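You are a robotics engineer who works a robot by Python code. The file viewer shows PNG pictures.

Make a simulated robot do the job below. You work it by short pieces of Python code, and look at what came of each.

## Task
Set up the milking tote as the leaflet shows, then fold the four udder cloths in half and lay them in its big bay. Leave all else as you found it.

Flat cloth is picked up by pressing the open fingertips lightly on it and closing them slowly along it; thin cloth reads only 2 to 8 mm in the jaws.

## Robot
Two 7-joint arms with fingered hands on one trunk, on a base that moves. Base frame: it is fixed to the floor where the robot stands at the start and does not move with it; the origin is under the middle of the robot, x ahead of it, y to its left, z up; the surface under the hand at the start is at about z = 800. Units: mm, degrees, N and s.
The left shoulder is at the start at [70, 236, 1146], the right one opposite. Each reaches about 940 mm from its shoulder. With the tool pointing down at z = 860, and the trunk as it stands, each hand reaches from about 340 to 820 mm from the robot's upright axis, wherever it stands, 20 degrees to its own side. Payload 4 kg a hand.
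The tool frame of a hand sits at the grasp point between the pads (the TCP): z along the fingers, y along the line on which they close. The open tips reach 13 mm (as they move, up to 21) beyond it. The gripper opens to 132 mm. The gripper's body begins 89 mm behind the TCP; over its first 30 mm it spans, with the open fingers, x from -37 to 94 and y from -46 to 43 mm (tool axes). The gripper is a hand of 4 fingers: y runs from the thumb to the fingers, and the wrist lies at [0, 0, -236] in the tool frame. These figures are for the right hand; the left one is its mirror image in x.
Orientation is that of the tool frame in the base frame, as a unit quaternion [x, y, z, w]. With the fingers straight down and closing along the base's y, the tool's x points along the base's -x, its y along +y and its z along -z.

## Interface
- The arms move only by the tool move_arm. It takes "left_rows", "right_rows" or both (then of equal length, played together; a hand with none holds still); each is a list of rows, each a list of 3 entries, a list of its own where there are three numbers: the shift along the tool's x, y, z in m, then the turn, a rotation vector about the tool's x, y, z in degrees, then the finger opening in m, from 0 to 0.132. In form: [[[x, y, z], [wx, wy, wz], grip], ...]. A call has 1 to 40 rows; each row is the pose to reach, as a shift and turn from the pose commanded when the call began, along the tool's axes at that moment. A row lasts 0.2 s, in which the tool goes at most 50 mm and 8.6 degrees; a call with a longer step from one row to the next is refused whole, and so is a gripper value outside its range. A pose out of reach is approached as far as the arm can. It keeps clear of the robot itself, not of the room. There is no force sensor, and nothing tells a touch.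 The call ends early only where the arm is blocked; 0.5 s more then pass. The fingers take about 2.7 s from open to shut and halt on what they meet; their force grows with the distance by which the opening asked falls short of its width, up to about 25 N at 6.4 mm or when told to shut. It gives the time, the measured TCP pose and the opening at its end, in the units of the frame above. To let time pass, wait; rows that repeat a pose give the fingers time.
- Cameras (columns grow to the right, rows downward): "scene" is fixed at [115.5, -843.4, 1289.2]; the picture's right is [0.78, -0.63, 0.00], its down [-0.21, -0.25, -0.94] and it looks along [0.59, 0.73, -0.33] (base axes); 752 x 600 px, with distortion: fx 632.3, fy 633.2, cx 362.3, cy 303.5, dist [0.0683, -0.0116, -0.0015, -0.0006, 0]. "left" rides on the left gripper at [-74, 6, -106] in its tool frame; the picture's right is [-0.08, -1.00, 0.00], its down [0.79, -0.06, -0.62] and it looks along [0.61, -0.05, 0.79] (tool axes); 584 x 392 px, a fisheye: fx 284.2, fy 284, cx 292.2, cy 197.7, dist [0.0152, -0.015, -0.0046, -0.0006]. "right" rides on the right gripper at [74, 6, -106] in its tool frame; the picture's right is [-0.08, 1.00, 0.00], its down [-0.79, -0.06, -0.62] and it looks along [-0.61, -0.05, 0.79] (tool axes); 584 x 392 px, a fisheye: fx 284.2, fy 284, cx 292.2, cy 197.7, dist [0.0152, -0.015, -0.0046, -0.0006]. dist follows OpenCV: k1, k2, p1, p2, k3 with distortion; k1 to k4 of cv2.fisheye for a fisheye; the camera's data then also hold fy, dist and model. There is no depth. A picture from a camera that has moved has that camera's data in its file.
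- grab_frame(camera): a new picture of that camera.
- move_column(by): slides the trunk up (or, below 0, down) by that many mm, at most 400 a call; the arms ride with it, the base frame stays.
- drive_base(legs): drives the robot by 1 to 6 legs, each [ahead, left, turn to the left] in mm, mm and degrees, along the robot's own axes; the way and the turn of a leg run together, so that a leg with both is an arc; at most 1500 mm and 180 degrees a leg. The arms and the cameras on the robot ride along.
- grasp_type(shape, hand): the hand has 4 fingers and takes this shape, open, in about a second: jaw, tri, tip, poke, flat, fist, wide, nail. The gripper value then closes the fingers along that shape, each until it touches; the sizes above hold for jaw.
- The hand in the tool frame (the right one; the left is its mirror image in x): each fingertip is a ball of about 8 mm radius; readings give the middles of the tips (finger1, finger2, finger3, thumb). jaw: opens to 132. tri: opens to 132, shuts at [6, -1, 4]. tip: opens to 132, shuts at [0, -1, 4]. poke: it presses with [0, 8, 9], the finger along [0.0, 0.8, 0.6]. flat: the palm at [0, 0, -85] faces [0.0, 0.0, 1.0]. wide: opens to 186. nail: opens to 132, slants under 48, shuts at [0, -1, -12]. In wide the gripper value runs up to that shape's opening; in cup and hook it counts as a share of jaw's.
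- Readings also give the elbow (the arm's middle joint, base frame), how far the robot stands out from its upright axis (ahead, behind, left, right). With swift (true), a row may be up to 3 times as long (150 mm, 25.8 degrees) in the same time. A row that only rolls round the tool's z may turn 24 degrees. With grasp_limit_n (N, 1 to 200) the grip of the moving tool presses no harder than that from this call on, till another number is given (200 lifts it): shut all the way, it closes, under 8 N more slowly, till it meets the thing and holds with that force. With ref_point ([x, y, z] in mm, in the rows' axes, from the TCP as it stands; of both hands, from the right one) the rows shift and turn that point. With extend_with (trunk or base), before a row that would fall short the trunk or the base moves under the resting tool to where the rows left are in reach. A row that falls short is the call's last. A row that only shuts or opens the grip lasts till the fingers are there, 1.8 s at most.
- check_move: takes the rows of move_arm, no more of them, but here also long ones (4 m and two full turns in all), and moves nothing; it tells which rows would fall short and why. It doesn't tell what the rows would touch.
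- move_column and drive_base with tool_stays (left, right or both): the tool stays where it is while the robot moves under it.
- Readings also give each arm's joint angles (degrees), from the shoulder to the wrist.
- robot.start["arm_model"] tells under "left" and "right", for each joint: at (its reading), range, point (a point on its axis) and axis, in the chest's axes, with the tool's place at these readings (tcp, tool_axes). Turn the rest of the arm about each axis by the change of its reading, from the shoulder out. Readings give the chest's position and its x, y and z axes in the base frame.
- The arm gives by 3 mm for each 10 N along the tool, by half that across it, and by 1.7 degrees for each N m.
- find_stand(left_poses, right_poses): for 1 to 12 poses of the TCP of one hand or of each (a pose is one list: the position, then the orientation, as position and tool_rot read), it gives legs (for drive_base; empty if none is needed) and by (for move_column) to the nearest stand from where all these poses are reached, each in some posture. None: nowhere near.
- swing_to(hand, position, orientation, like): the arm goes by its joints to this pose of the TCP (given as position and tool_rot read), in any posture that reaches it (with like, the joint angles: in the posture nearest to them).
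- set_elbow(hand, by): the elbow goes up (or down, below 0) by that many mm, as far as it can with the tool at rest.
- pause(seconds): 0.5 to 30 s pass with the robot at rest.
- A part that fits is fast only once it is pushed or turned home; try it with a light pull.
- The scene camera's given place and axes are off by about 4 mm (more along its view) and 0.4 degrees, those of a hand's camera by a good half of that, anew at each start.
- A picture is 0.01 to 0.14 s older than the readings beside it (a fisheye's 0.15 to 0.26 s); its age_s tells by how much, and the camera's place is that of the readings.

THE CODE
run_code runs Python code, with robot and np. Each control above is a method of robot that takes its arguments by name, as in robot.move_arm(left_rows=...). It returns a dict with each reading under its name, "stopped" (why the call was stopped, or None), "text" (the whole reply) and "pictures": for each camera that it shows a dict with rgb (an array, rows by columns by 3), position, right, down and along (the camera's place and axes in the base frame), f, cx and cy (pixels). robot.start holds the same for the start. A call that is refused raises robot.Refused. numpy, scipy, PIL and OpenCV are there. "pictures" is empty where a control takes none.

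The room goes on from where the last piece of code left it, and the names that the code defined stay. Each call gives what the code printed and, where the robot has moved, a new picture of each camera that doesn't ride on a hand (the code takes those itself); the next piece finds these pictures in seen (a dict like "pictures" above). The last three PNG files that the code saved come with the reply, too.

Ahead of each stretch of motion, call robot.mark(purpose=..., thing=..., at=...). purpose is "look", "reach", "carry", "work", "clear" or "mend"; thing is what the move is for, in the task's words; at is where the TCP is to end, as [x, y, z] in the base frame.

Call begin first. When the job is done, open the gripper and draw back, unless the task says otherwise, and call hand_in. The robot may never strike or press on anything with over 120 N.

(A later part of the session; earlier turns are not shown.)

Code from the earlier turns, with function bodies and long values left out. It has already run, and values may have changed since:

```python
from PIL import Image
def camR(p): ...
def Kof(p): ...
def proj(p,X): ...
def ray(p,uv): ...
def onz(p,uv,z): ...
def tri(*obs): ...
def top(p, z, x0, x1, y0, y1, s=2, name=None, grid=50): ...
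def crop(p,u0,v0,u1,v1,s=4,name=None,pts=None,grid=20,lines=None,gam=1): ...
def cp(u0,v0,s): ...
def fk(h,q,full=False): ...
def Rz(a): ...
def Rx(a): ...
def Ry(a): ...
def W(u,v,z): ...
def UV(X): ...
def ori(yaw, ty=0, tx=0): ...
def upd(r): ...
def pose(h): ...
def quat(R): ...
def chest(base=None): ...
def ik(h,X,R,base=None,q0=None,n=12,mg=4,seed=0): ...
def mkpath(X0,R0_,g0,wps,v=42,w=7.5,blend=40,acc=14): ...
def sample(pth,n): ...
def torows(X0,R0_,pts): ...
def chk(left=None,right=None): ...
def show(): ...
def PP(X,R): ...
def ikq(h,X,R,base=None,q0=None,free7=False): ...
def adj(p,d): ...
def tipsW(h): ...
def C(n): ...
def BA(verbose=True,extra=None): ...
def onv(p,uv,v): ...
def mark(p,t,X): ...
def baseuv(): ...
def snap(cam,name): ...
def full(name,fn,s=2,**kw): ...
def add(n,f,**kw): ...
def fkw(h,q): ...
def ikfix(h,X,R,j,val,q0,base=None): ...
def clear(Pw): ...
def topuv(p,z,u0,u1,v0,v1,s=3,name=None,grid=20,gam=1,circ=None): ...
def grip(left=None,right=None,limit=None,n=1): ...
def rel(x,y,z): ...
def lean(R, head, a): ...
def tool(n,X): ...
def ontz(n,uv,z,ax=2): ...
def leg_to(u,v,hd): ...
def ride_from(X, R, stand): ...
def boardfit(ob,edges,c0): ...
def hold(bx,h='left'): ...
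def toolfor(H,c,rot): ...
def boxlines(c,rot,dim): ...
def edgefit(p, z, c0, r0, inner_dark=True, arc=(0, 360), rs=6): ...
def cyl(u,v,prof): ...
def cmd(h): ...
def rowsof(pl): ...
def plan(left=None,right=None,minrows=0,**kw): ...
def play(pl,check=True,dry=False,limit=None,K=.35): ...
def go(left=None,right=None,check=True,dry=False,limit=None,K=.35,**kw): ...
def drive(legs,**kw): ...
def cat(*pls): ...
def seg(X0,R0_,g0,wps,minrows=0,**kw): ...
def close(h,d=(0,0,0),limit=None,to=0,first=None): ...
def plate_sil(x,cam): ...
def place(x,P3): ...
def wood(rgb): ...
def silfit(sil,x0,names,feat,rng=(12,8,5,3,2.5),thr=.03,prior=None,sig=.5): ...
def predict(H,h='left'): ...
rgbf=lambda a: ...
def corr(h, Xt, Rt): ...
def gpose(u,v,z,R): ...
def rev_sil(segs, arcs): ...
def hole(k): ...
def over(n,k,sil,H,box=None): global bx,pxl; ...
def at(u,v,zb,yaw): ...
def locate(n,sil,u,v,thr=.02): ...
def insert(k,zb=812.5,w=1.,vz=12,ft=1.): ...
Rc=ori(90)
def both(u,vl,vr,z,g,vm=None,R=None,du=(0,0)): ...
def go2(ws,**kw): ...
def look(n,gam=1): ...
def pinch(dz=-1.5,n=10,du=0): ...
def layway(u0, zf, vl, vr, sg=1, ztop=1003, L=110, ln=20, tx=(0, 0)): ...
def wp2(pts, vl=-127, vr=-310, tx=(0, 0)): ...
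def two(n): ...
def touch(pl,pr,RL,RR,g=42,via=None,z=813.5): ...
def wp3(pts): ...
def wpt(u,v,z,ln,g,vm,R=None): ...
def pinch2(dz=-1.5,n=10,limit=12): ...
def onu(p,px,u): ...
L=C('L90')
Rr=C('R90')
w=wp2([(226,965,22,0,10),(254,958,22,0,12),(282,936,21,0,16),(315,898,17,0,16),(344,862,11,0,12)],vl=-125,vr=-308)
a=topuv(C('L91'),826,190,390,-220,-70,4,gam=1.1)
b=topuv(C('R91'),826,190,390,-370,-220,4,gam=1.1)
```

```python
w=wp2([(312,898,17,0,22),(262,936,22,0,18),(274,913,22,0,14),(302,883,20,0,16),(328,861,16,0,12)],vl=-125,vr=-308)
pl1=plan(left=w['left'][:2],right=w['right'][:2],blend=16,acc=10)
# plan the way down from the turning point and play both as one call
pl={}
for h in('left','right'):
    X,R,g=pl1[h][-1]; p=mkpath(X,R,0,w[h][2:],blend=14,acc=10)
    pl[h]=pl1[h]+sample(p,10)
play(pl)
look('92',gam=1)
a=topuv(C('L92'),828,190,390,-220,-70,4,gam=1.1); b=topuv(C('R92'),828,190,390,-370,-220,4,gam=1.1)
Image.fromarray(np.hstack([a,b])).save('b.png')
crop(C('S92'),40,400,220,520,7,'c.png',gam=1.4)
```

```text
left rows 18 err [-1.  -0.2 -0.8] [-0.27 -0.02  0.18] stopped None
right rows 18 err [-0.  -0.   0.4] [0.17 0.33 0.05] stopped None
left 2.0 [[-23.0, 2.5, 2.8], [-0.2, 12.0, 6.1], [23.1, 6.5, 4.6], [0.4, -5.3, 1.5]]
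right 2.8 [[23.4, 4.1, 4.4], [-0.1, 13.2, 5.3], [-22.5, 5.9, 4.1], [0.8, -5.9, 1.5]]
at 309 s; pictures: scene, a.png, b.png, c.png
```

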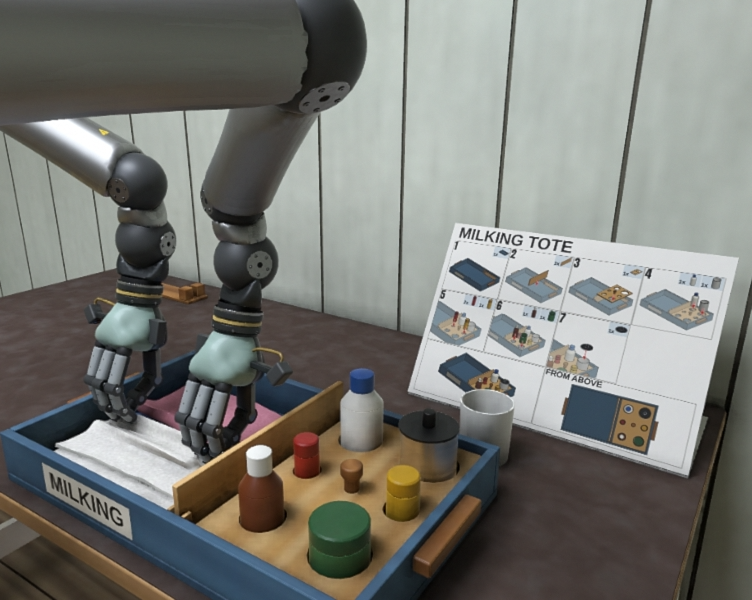

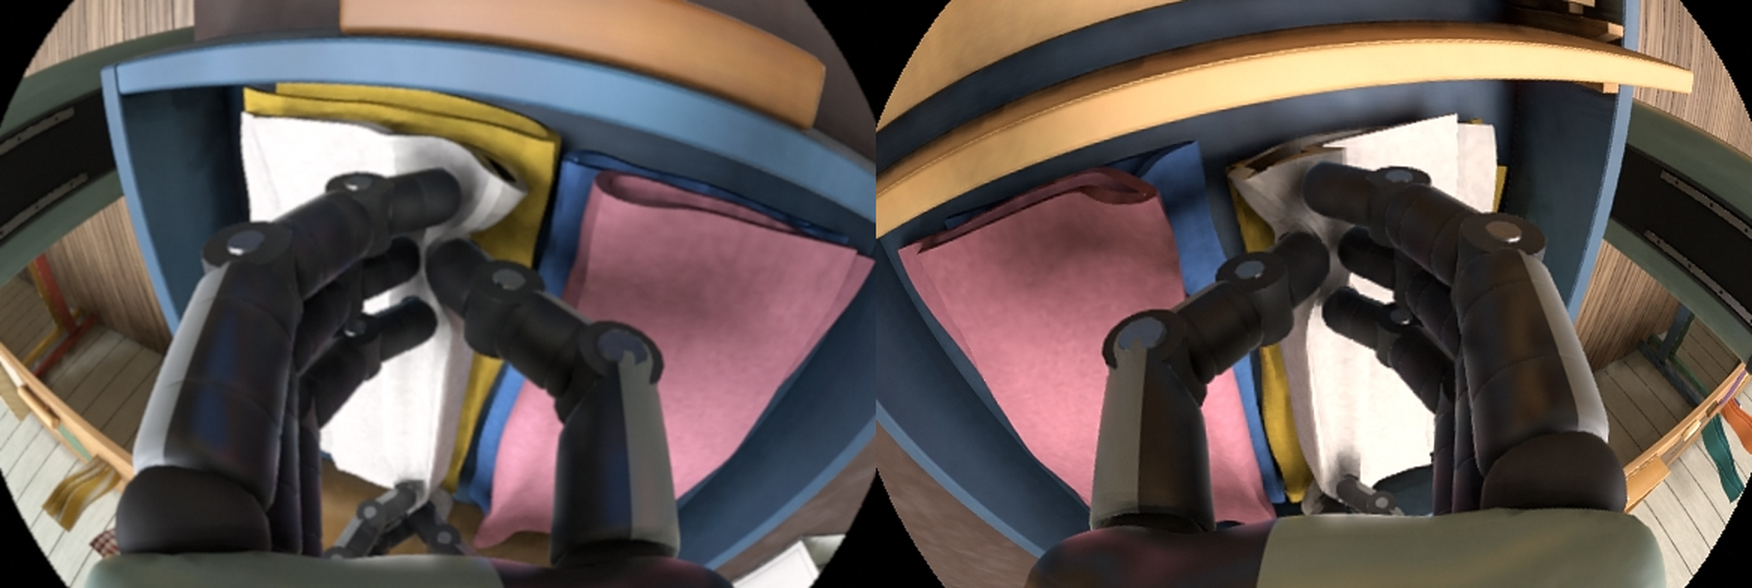

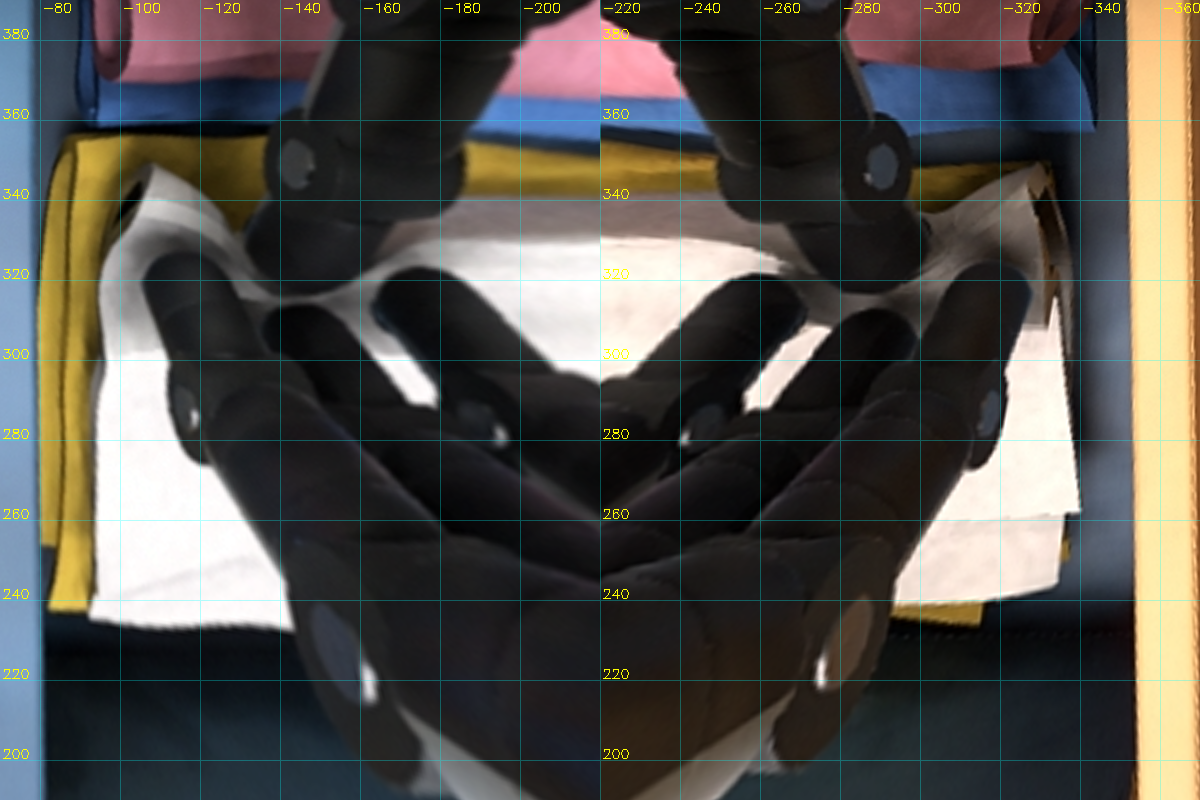

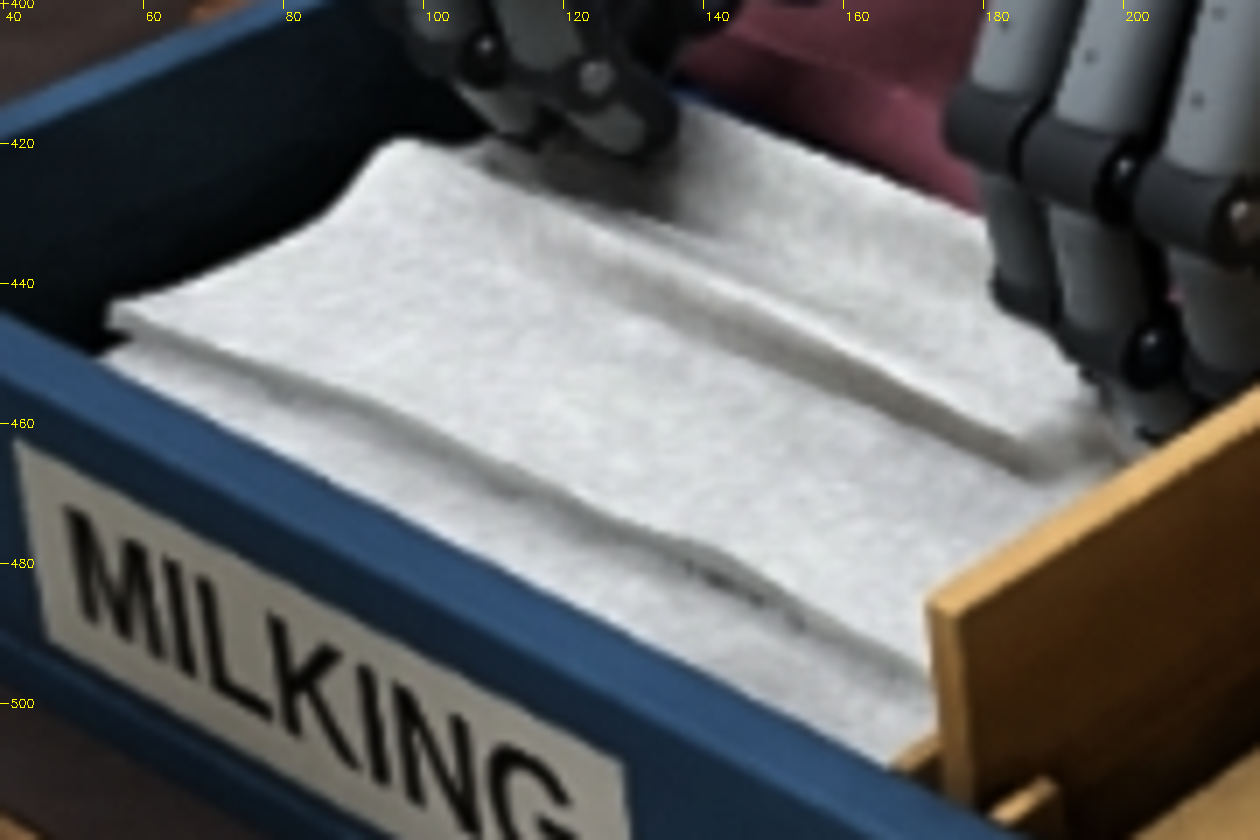

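```python
w=wp2([(312,905,19,0,22),(280,950,24,0,20),(254,953,24,0,14)],vl=-125,vr=-308)
go(left=w['left'],right=w['right'],blend=16,acc=10)
look('93',gam=.9)
crop(C('S93'),20,340,240,540,5,'b.png',gam=1.1)
a=crop(C('L93'),260,30,400,200,5,gam=.9); b=crop(C('R93'),200,30,340,200,5,gam=.9)
Image.fromarray(np.hstack([a,b])).save('c.png')
```

```text
left rows 9 err [-1.3 -0.4 -1.6] [ 0.05 -0.09  0.1 ] stopped None
right rows 9 err [-1.5 -0.4 -0.6] [-0.17 -0.22 -0.02] stopped None
left 2.0 [[-23.0, 2.5, 2.8], [-0.2, 12.0, 6.1], [23.1, 6.5, 4.6], [0.4, -5.3, 1.5]]
right 2.8 [[23.4, 4.1, 4.4], [-0.1, 13.2, 5.3], [-22.5, 5.9, 4.1], [0.8, -5.9, 1.5]]
at 312 s; pictures: scene, a.png, b.png, c.png
```

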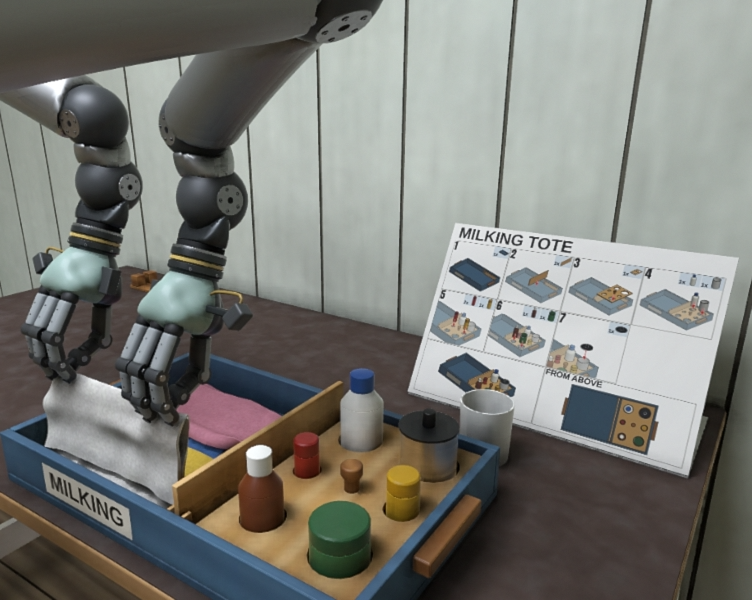

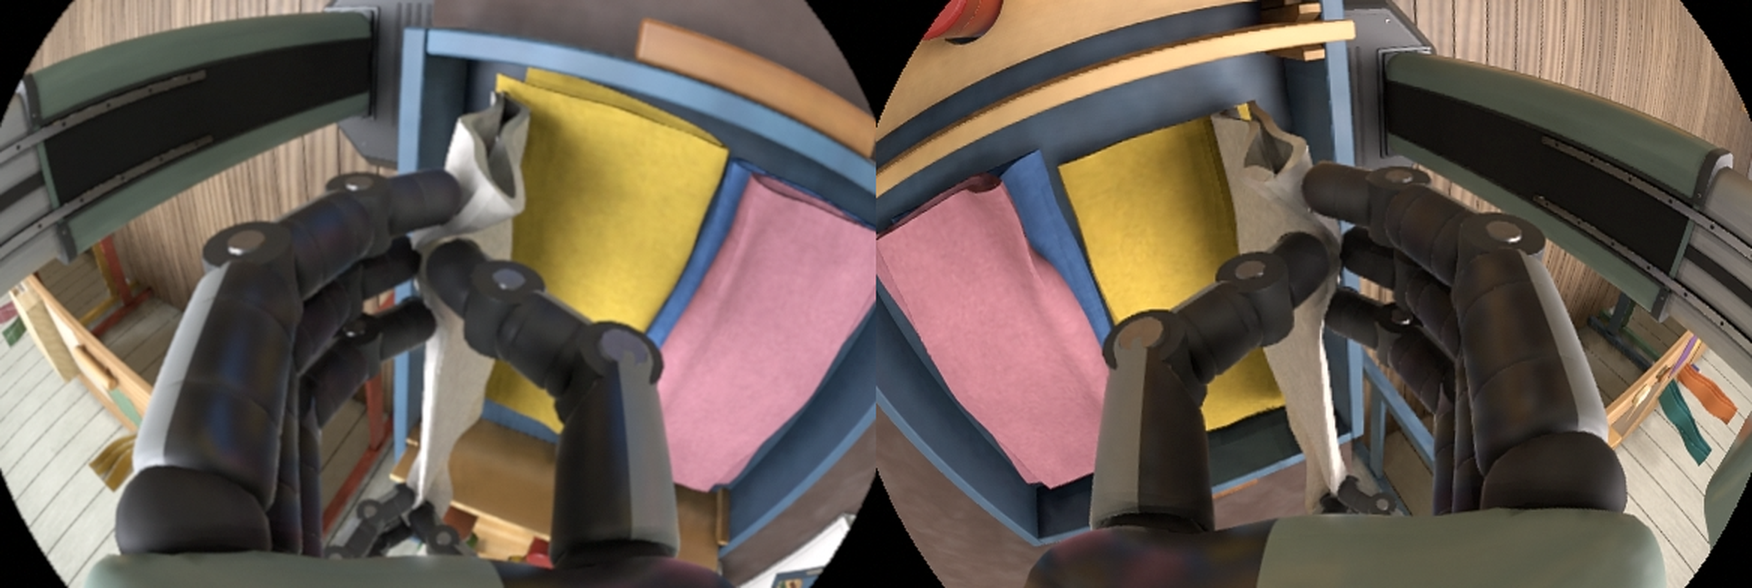

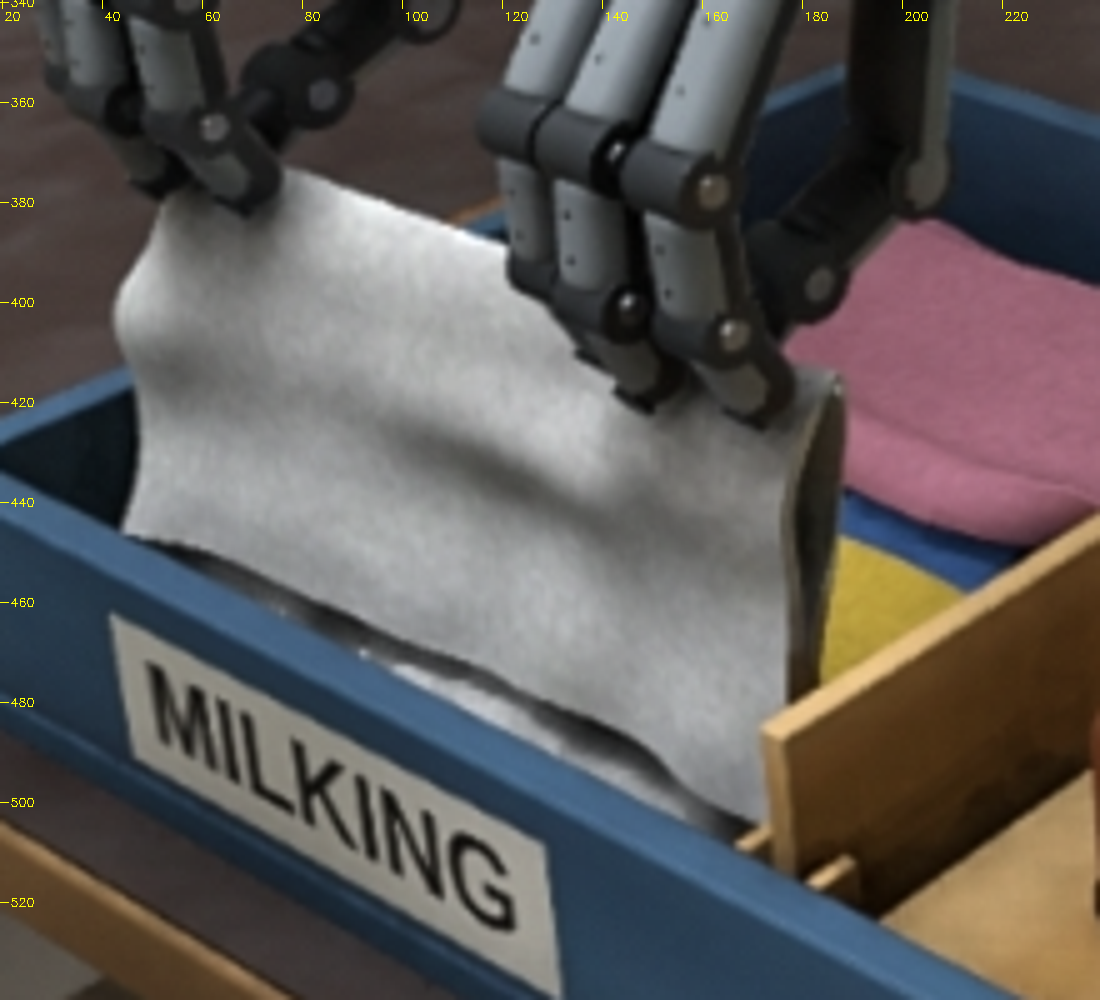

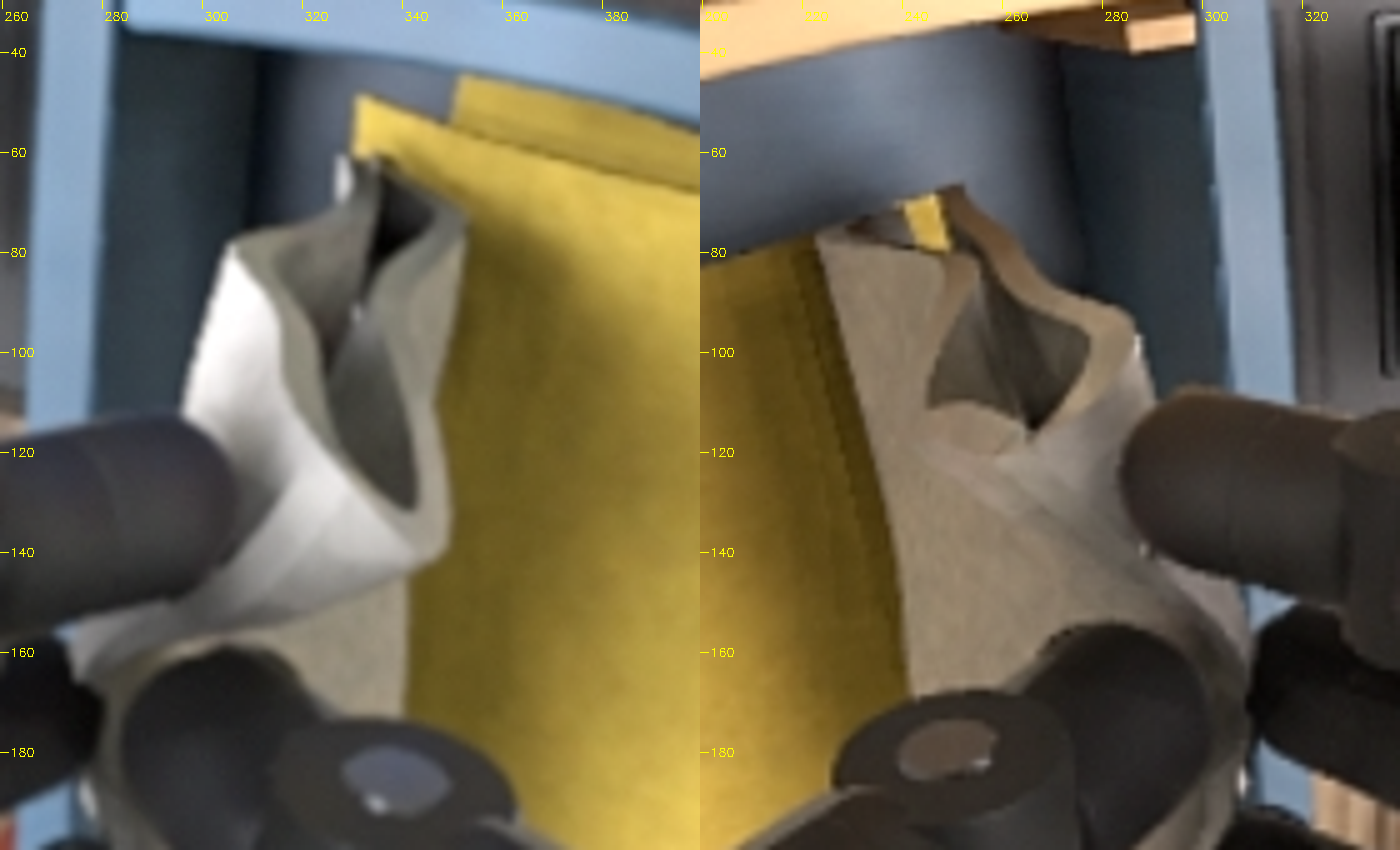

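```python
L=C('L93');Rr=C('R93');S=C('S93')
for z in (838,844):
    print(z,'L up',UV(onz(L,(330,61),z)).round(),'R up',UV(onz(Rr,(250,66.5),z)).round(),'scene',[UV(onz(S,p,z)).round()[:2].tolist() for p in [(44.5,447),(62,451),(90,465),(120,477),(147,489),(170,504)]])
print('low',UV(onz(L,(335,62),823)).round(),UV(onz(Rr,(241,70),823)).round())
```

```text
838 L up [231. -93. 838.] R up [ 238. -339.  838.] scene [[233.0, -89.0], [240.0, -116.0], [241.0, -174.0], [246.0, -227.0], [249.0, -273.0], [245.0, -318.0]]
844 L up [233. -92. 844.] R up [ 240. -340.  844.] scene [[228.0, -99.0], [235.0, -126.0], [236.0, -183.0], [241.0, -235.0], [244.0, -281.0], [240.0, -325.0]]
low [231. -95. 823.] [ 242. -334.  823.]
at 312 s; pictures: none, as the robot has not moved
```

```python
w=wp2([(251,937,23,0,10),(270,912,18,0,16),(302,884,11,0,16),(331,861,6,0,12)],vl=-125,vr=-308)
go(left=w['left'],right=w['right'],blend=12)
look('94',gam=1)
a=topuv(C('L94'),828,190,390,-220,-70,4,gam=1.3); b=topuv(C('R94'),828,190,390,-370,-220,4,gam=1.3)
Image.fromarray(np.hstack([a,b])).save('b.png')
crop(C('S94'),40,400,220,520,7,'c.png',gam=1.4)
```

```text
left rows 10 err [ 1.4 -1.5  0. ] [ 0.12 -0.04 -0.16] stopped None
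right rows 10 err [ 0.7 -1.2  0.3] [-0.1   0.08 -0.15] stopped None
left 2.0 [[-23.0, 2.5, 2.8], [-0.2, 12.0, 6.1], [23.1, 6.5, 4.6], [-0.3, -5.3, 1.6]]
right 3.1 [[23.4, 4.1, 4.4], [-0.1, 13.2, 5.3], [-22.5, 5.9, 4.1], [0.0, -7.9, 1.0]]
at 315 s; pictures: scene, a.png, b.png, c.png
```

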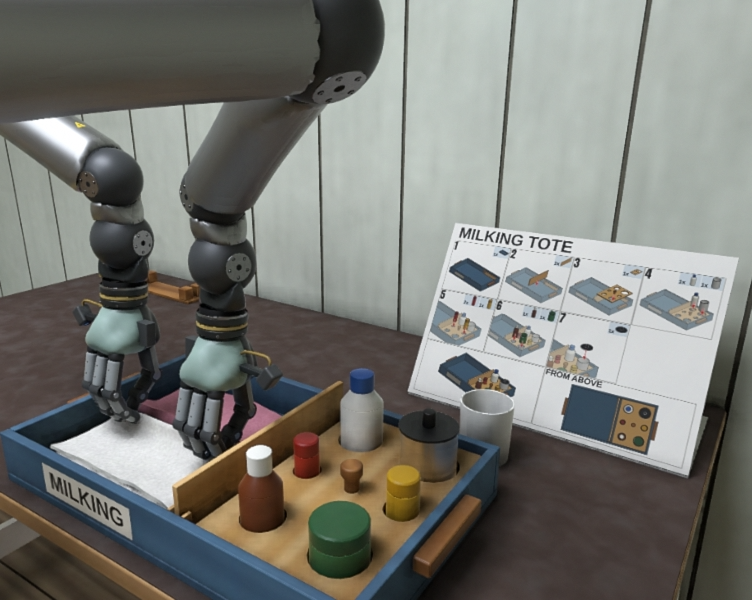

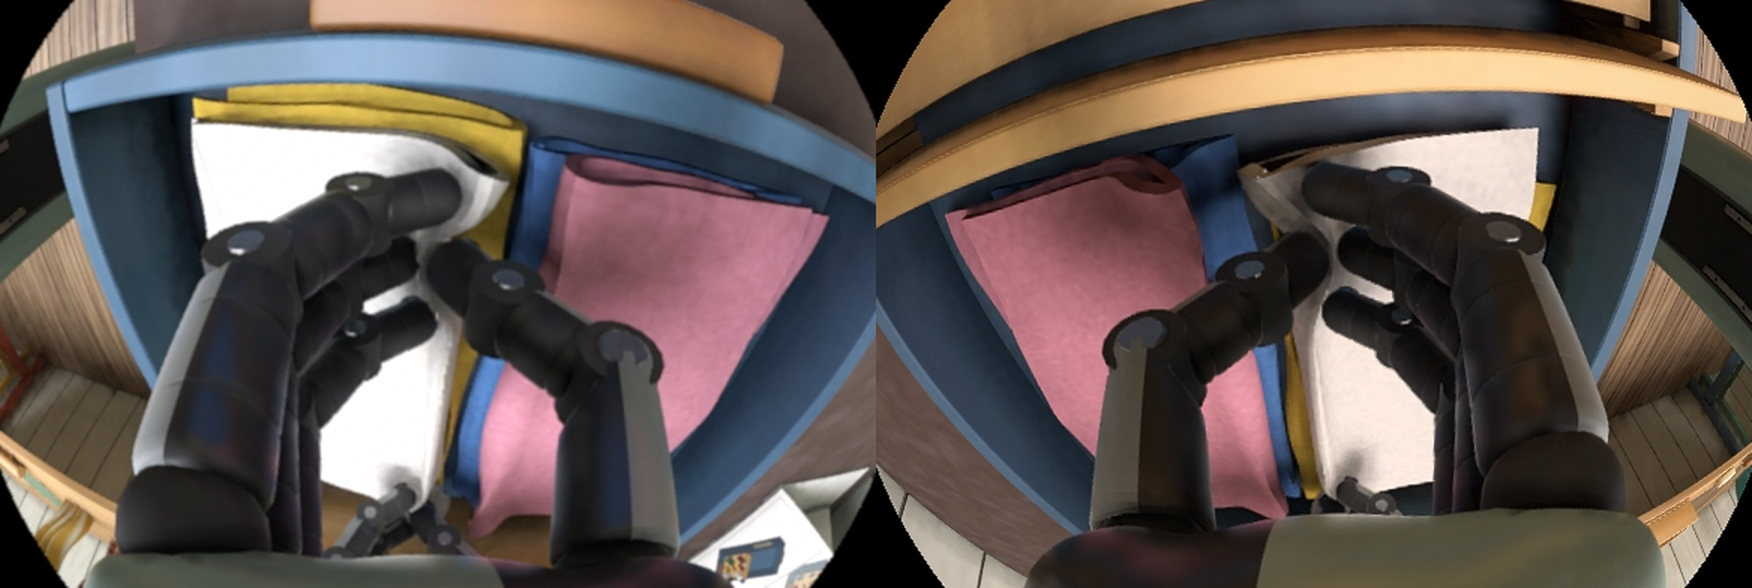

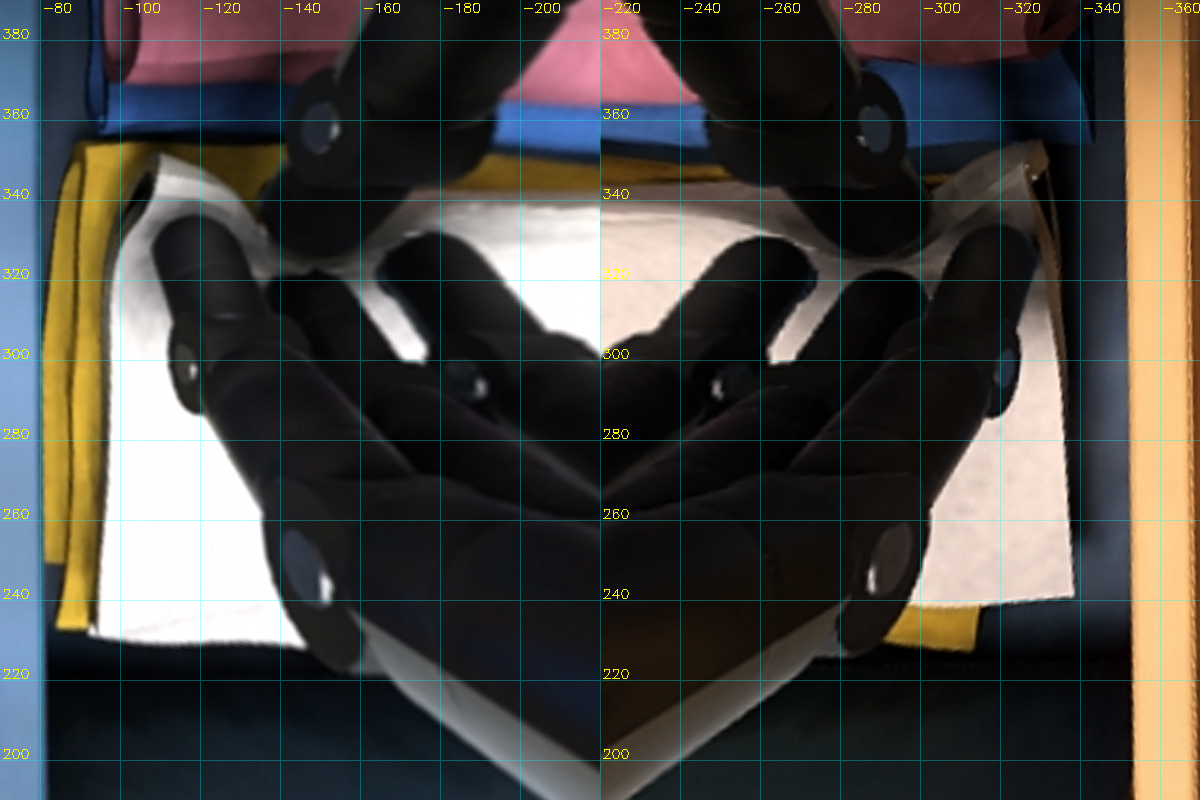

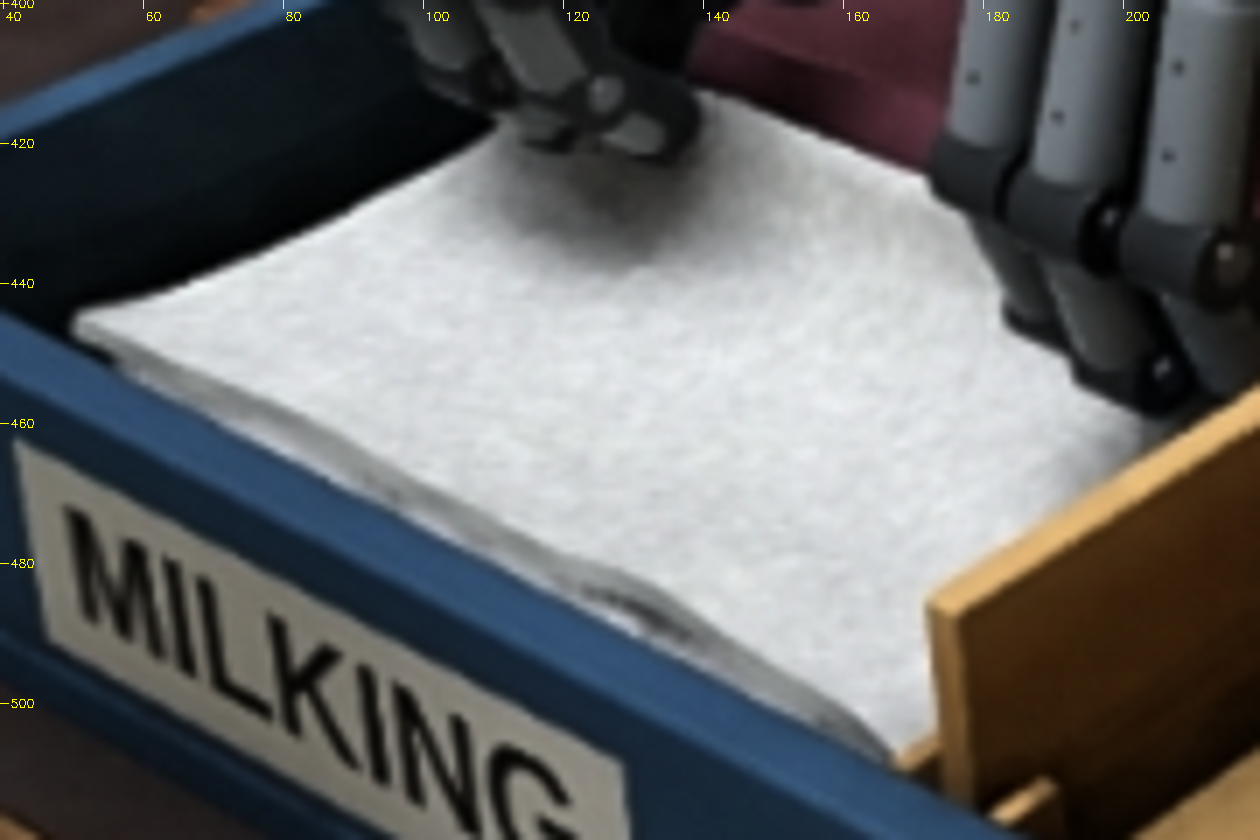

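```python
mark('clear','white udder cloth',W(335,-216,910))
w=wp2([(336,861,1,12,6),(344,864,-6,24,7),(343,880,-6,28,14),(335,912,0,34,22)],vl=-125,vr=-308)
go(left=w['left'],right=w['right'],blend=10)
look('95',gam=1)
a=topuv(C('L95'),830,190,520,-220,-60,3,gam=1.1); b=topuv(C('R95'),830,190,520,-370,-220,3,gam=1.1)
Image.fromarray(np.hstack([a,b])).save('b.png')
crop(C('S95'),20,340,300,540,4,'c.png',gam=1.1)
```

```text
left rows 14 err [ 0.1  2.9 -0.6] [0.41 0.02 0.23] stopped None
right rows 14 err [ 1.3 -0.2 -0.6] [-0.21 -0.3  -0.02] stopped None
left 33.2 [[-22.8, 24.9, 4.9], [-0.1, 24.3, 5.1], [23.2, 24.7, 5.0], [0.9, -27.5, 3.4]]
right 32.5 [[23.3, 25.8, 4.5], [0.1, 25.1, 5.0], [-23.0, 25.1, 5.3], [0.3, -26.9, 5.0]]
at 319 s; pictures: scene, a.png, b.png, c.png
```

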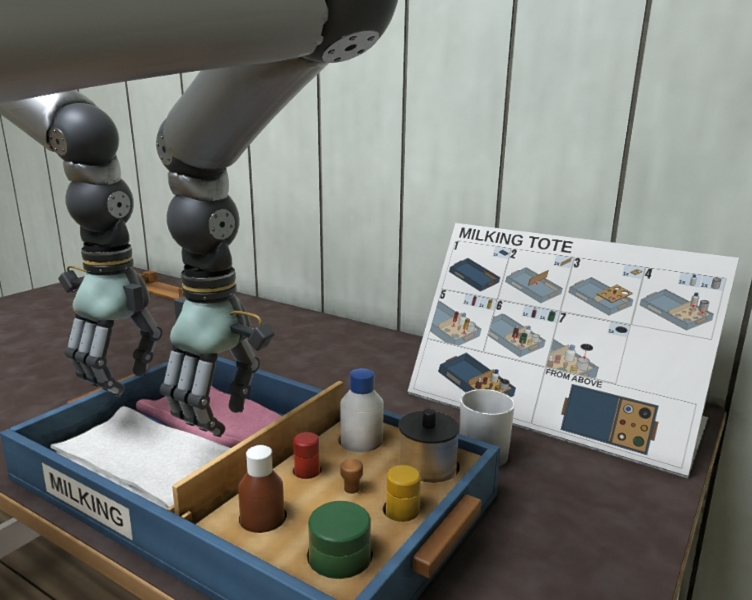

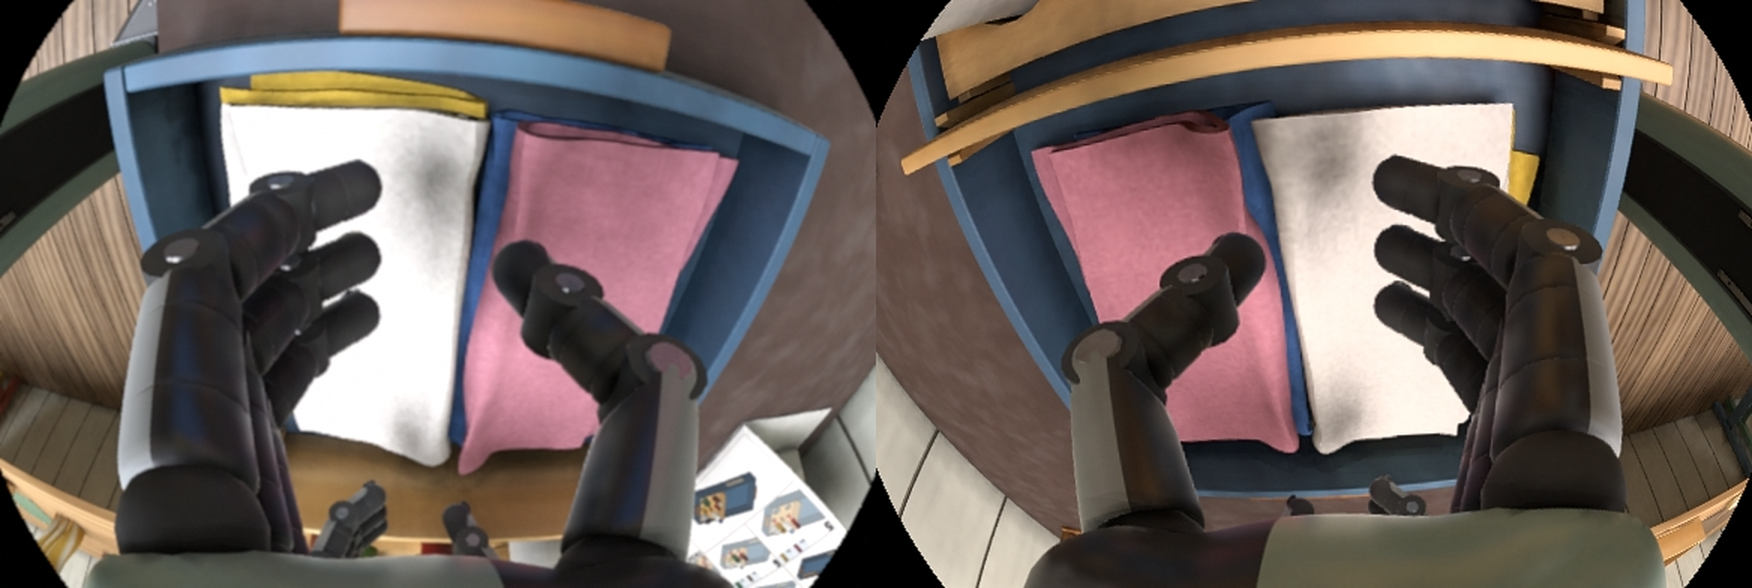

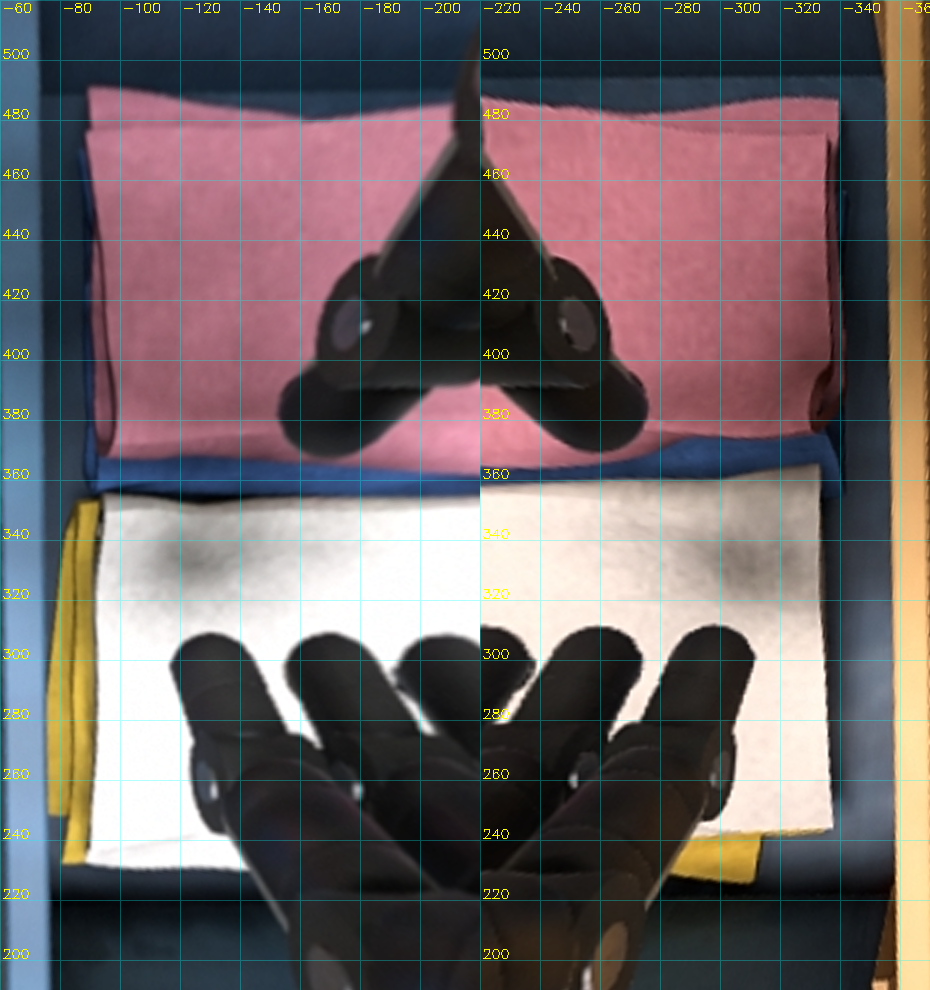

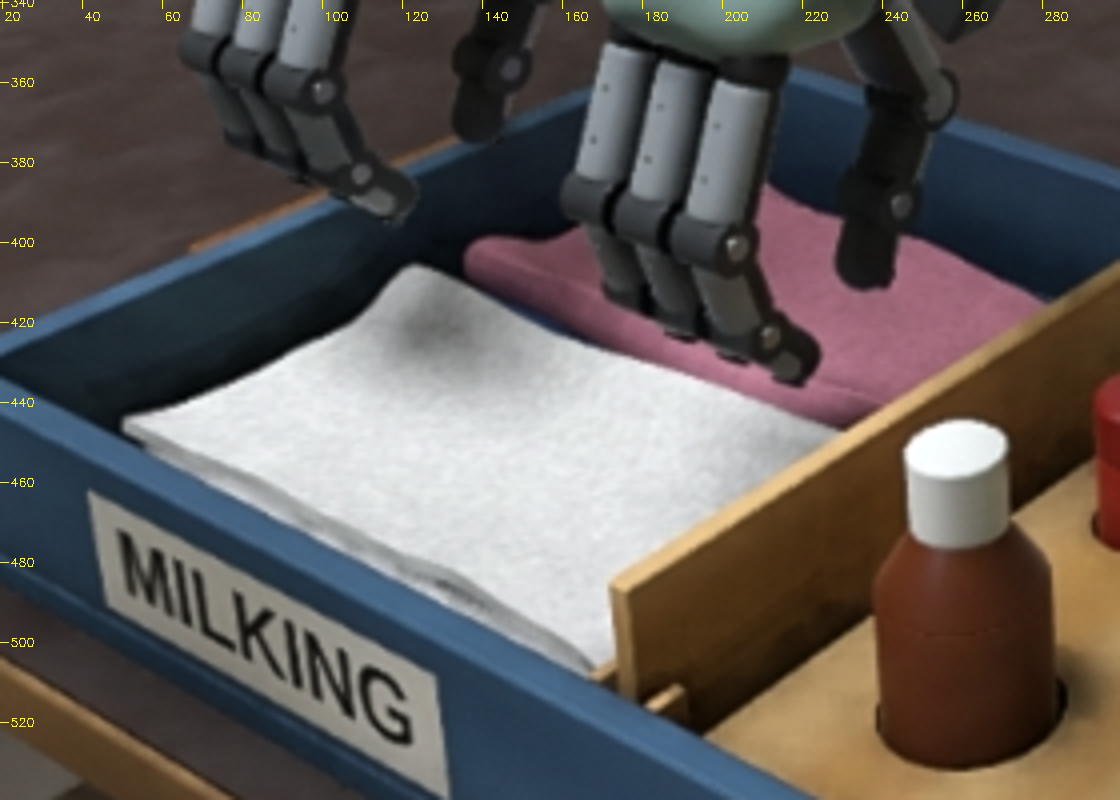

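```python
L=C('L95');Rr=C('R95')
a=crop(L,260,270,400,330,6,gam=.8); b=crop(Rr,170,55,310,115,6,gam=.8); c=crop(Rr,220,260,360,320,6,gam=.8); d=crop(L,270,55,410,115,6,gam=.8)
Image.fromarray(np.vstack([a,b,c,d])).save('a.png')
for nm,a,b in [('pink right',(310,316),(233,87)),('white right',(289,311),(258,80)),('white left',(320,81),(299,303)),('pink left',(352,90),(275,301))]:
    X,e=tri((L,a),(Rr,b)); print(nm,UV(X).round(1),e)
```

```text
pink right [ 371.8 -337.1  857.8] [1.0, 1.0]
white right [ 352.7 -338.2  852.2] [3.6, 3.6]
white left [348.6 -90.4 849.2] [0.4, 0.4]
pink left [372.6 -94.5 847.1] [3.1, 3.1]
at 319 s; pictures: a.png
```

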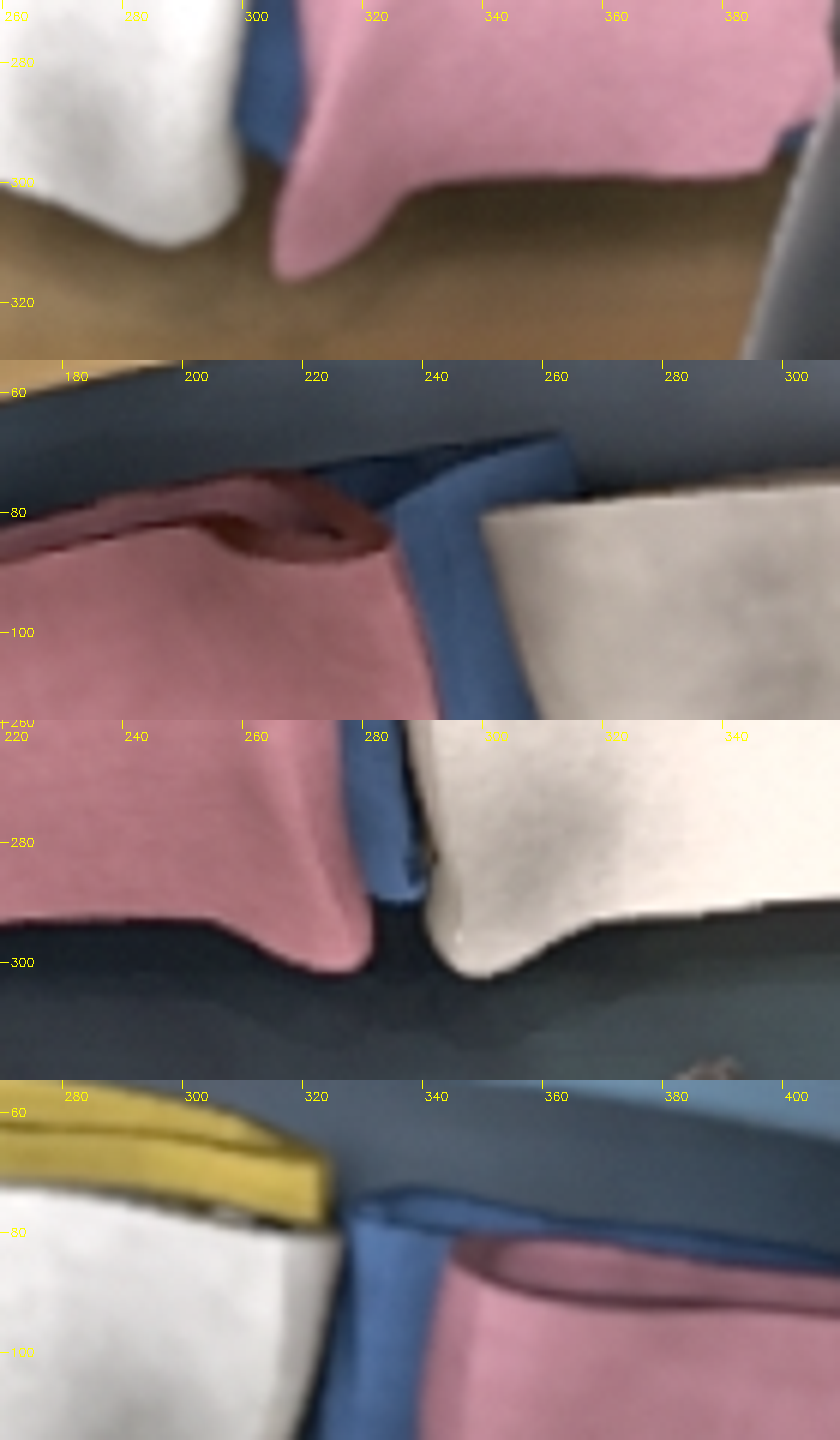

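```python
mark('clear','milking tote',W(215,-190,1030))
go(left=[(W(320,-115,975),Rc,60,30),(W(215,-60,1030),lean(Rc,0,12),110,34)],right=[(W(320,-300,975),Rc,60,30),(W(215,-290,1030),lean(Rc,0,12),110,34)],blend=50)
show(); look('96')
full('S96','b.png')
```

```text
rows 9 left hand would fall short: row 9 (row 9: joint 4, 5 at its end (1 is at the shoulder); short by 5.0 mm and 1.0 degrees; the last pose is in reach with the trunk moved by 50.0 mm; with extend_with the robot looks for a place from which the rows are in reach)
right hand would fall short: row 8, 9 (row 8: joint 4, 5 at its end (1 is at the shoulder); short by 6.0 mm and 1.0 degrees; the last pose is in reach with the trunk moved by 100.0 mm; with extend_with the robot looks for a place from which the rows are in reach)
left fingertips at the last pose, as now bent (base frame): [[193.0, 21.0, 10
Traceback (most recent call last):
  File "code156", line 2, in <module>
    go(left=[(W(320,-115,975),Rc,60,30),(W(215,-60,1030),lean(Rc,0,12),110,34)],right=[(W(320,-300,975),Rc,60,30),(W(215,-290,1030),lean(Rc,0,12),110,34)],blend=50)
    ~~^^^^^^^^^^^^^^^^^^^^^^^^^^^^^^^^^^^^^^^^^^^^^^^^^^^^^^^^^^^^^^^^^^^^^^^^^^^^^^^^^^^^^^^^^^^^^^^^^^^^^^^^^^^^^^^^^^^^^^^^^^^^^^^^^^^^^^^^^^^^^^^^^^^^^^^^^^^^^^
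  File "code40", line 27, in go
    def go(left=None,right=None,check=True,dry=False,limit=None,K=.35,**kw): return play(plan(left,right,**kw),check,dry,limit,K)
                                                                                    ~~~~^^^^^^^^^^^^^^^^^^^^^^^^^^^^^^^^^^^^^^^^^
  File "code40", line 16, in play
    if bad and not dry: raise RuntimeError('not reachable')
                        ^^^^^^^^^^^^^^^^^^^^^^^^^^^^^^^^^^^
RuntimeError: not reachable
at 319 s; pictures: scene
```

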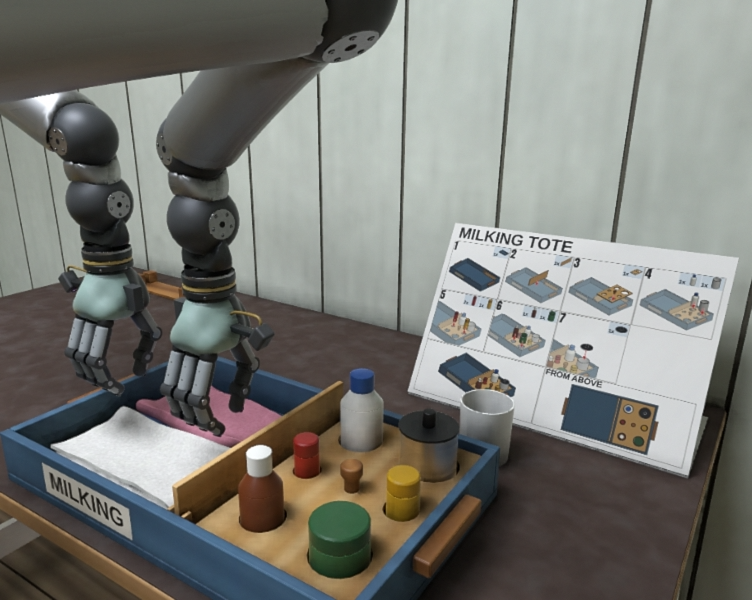

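```python
mark('clear','milking tote',W(245,-175,1040))
go(left=[(W(322,-115,980),Rc,60,30),(W(245,-60,1040),Rc,110,34)],right=[(W(322,-300,980),Rc,60,30),(W(245,-290,1040),Rc,110,34)],blend=50)
show(); look('96')
full('S96','b.png')
```

```text
left rows 8 err [-0.5  2.  -1.4] [ 0.07 -0.09  0.23] stopped None
right rows 8 err [1.8 1.3 0. ] [ 0.07 -0.09 -0.02] stopped None
left uvz [ 244.5  -58.  1038.6] yaw 90.2 z [ 0.  0. -1.] grip 75.7 q [119.7, 28.9, -110.8, 131.8, -68.8, 15.1, 10.7] elbow [ 209.  211. 1446.]
right uvz [ 246.8 -288.7 1040. ] yaw 90.0 z [ 0.  0. -1.] grip 73.8 q [118.6, 32.3, -110.0, 133.0, -70.8, 14.6, 9.5] elbow [ 212. -561. 1436.]
base uv [-138.88 -169.38] hd 0.4 chest z 1296.0 t 321.3 stopped None
left 75.7 [[-23.1, 45.5, 6.5], [0.6, 46.1, 4.7], [23.4, 46.5, 5.9], [-0.1, -46.6, 4.1]]
right 73.8 [[23.0, 43.6, 6.4], [0.0, 45.3, 7.1], [-23.2, 44.9, 6.3], [-0.3, -45.0, 4.5]]
at 321 s; pictures: scene, a.png, b.png
```

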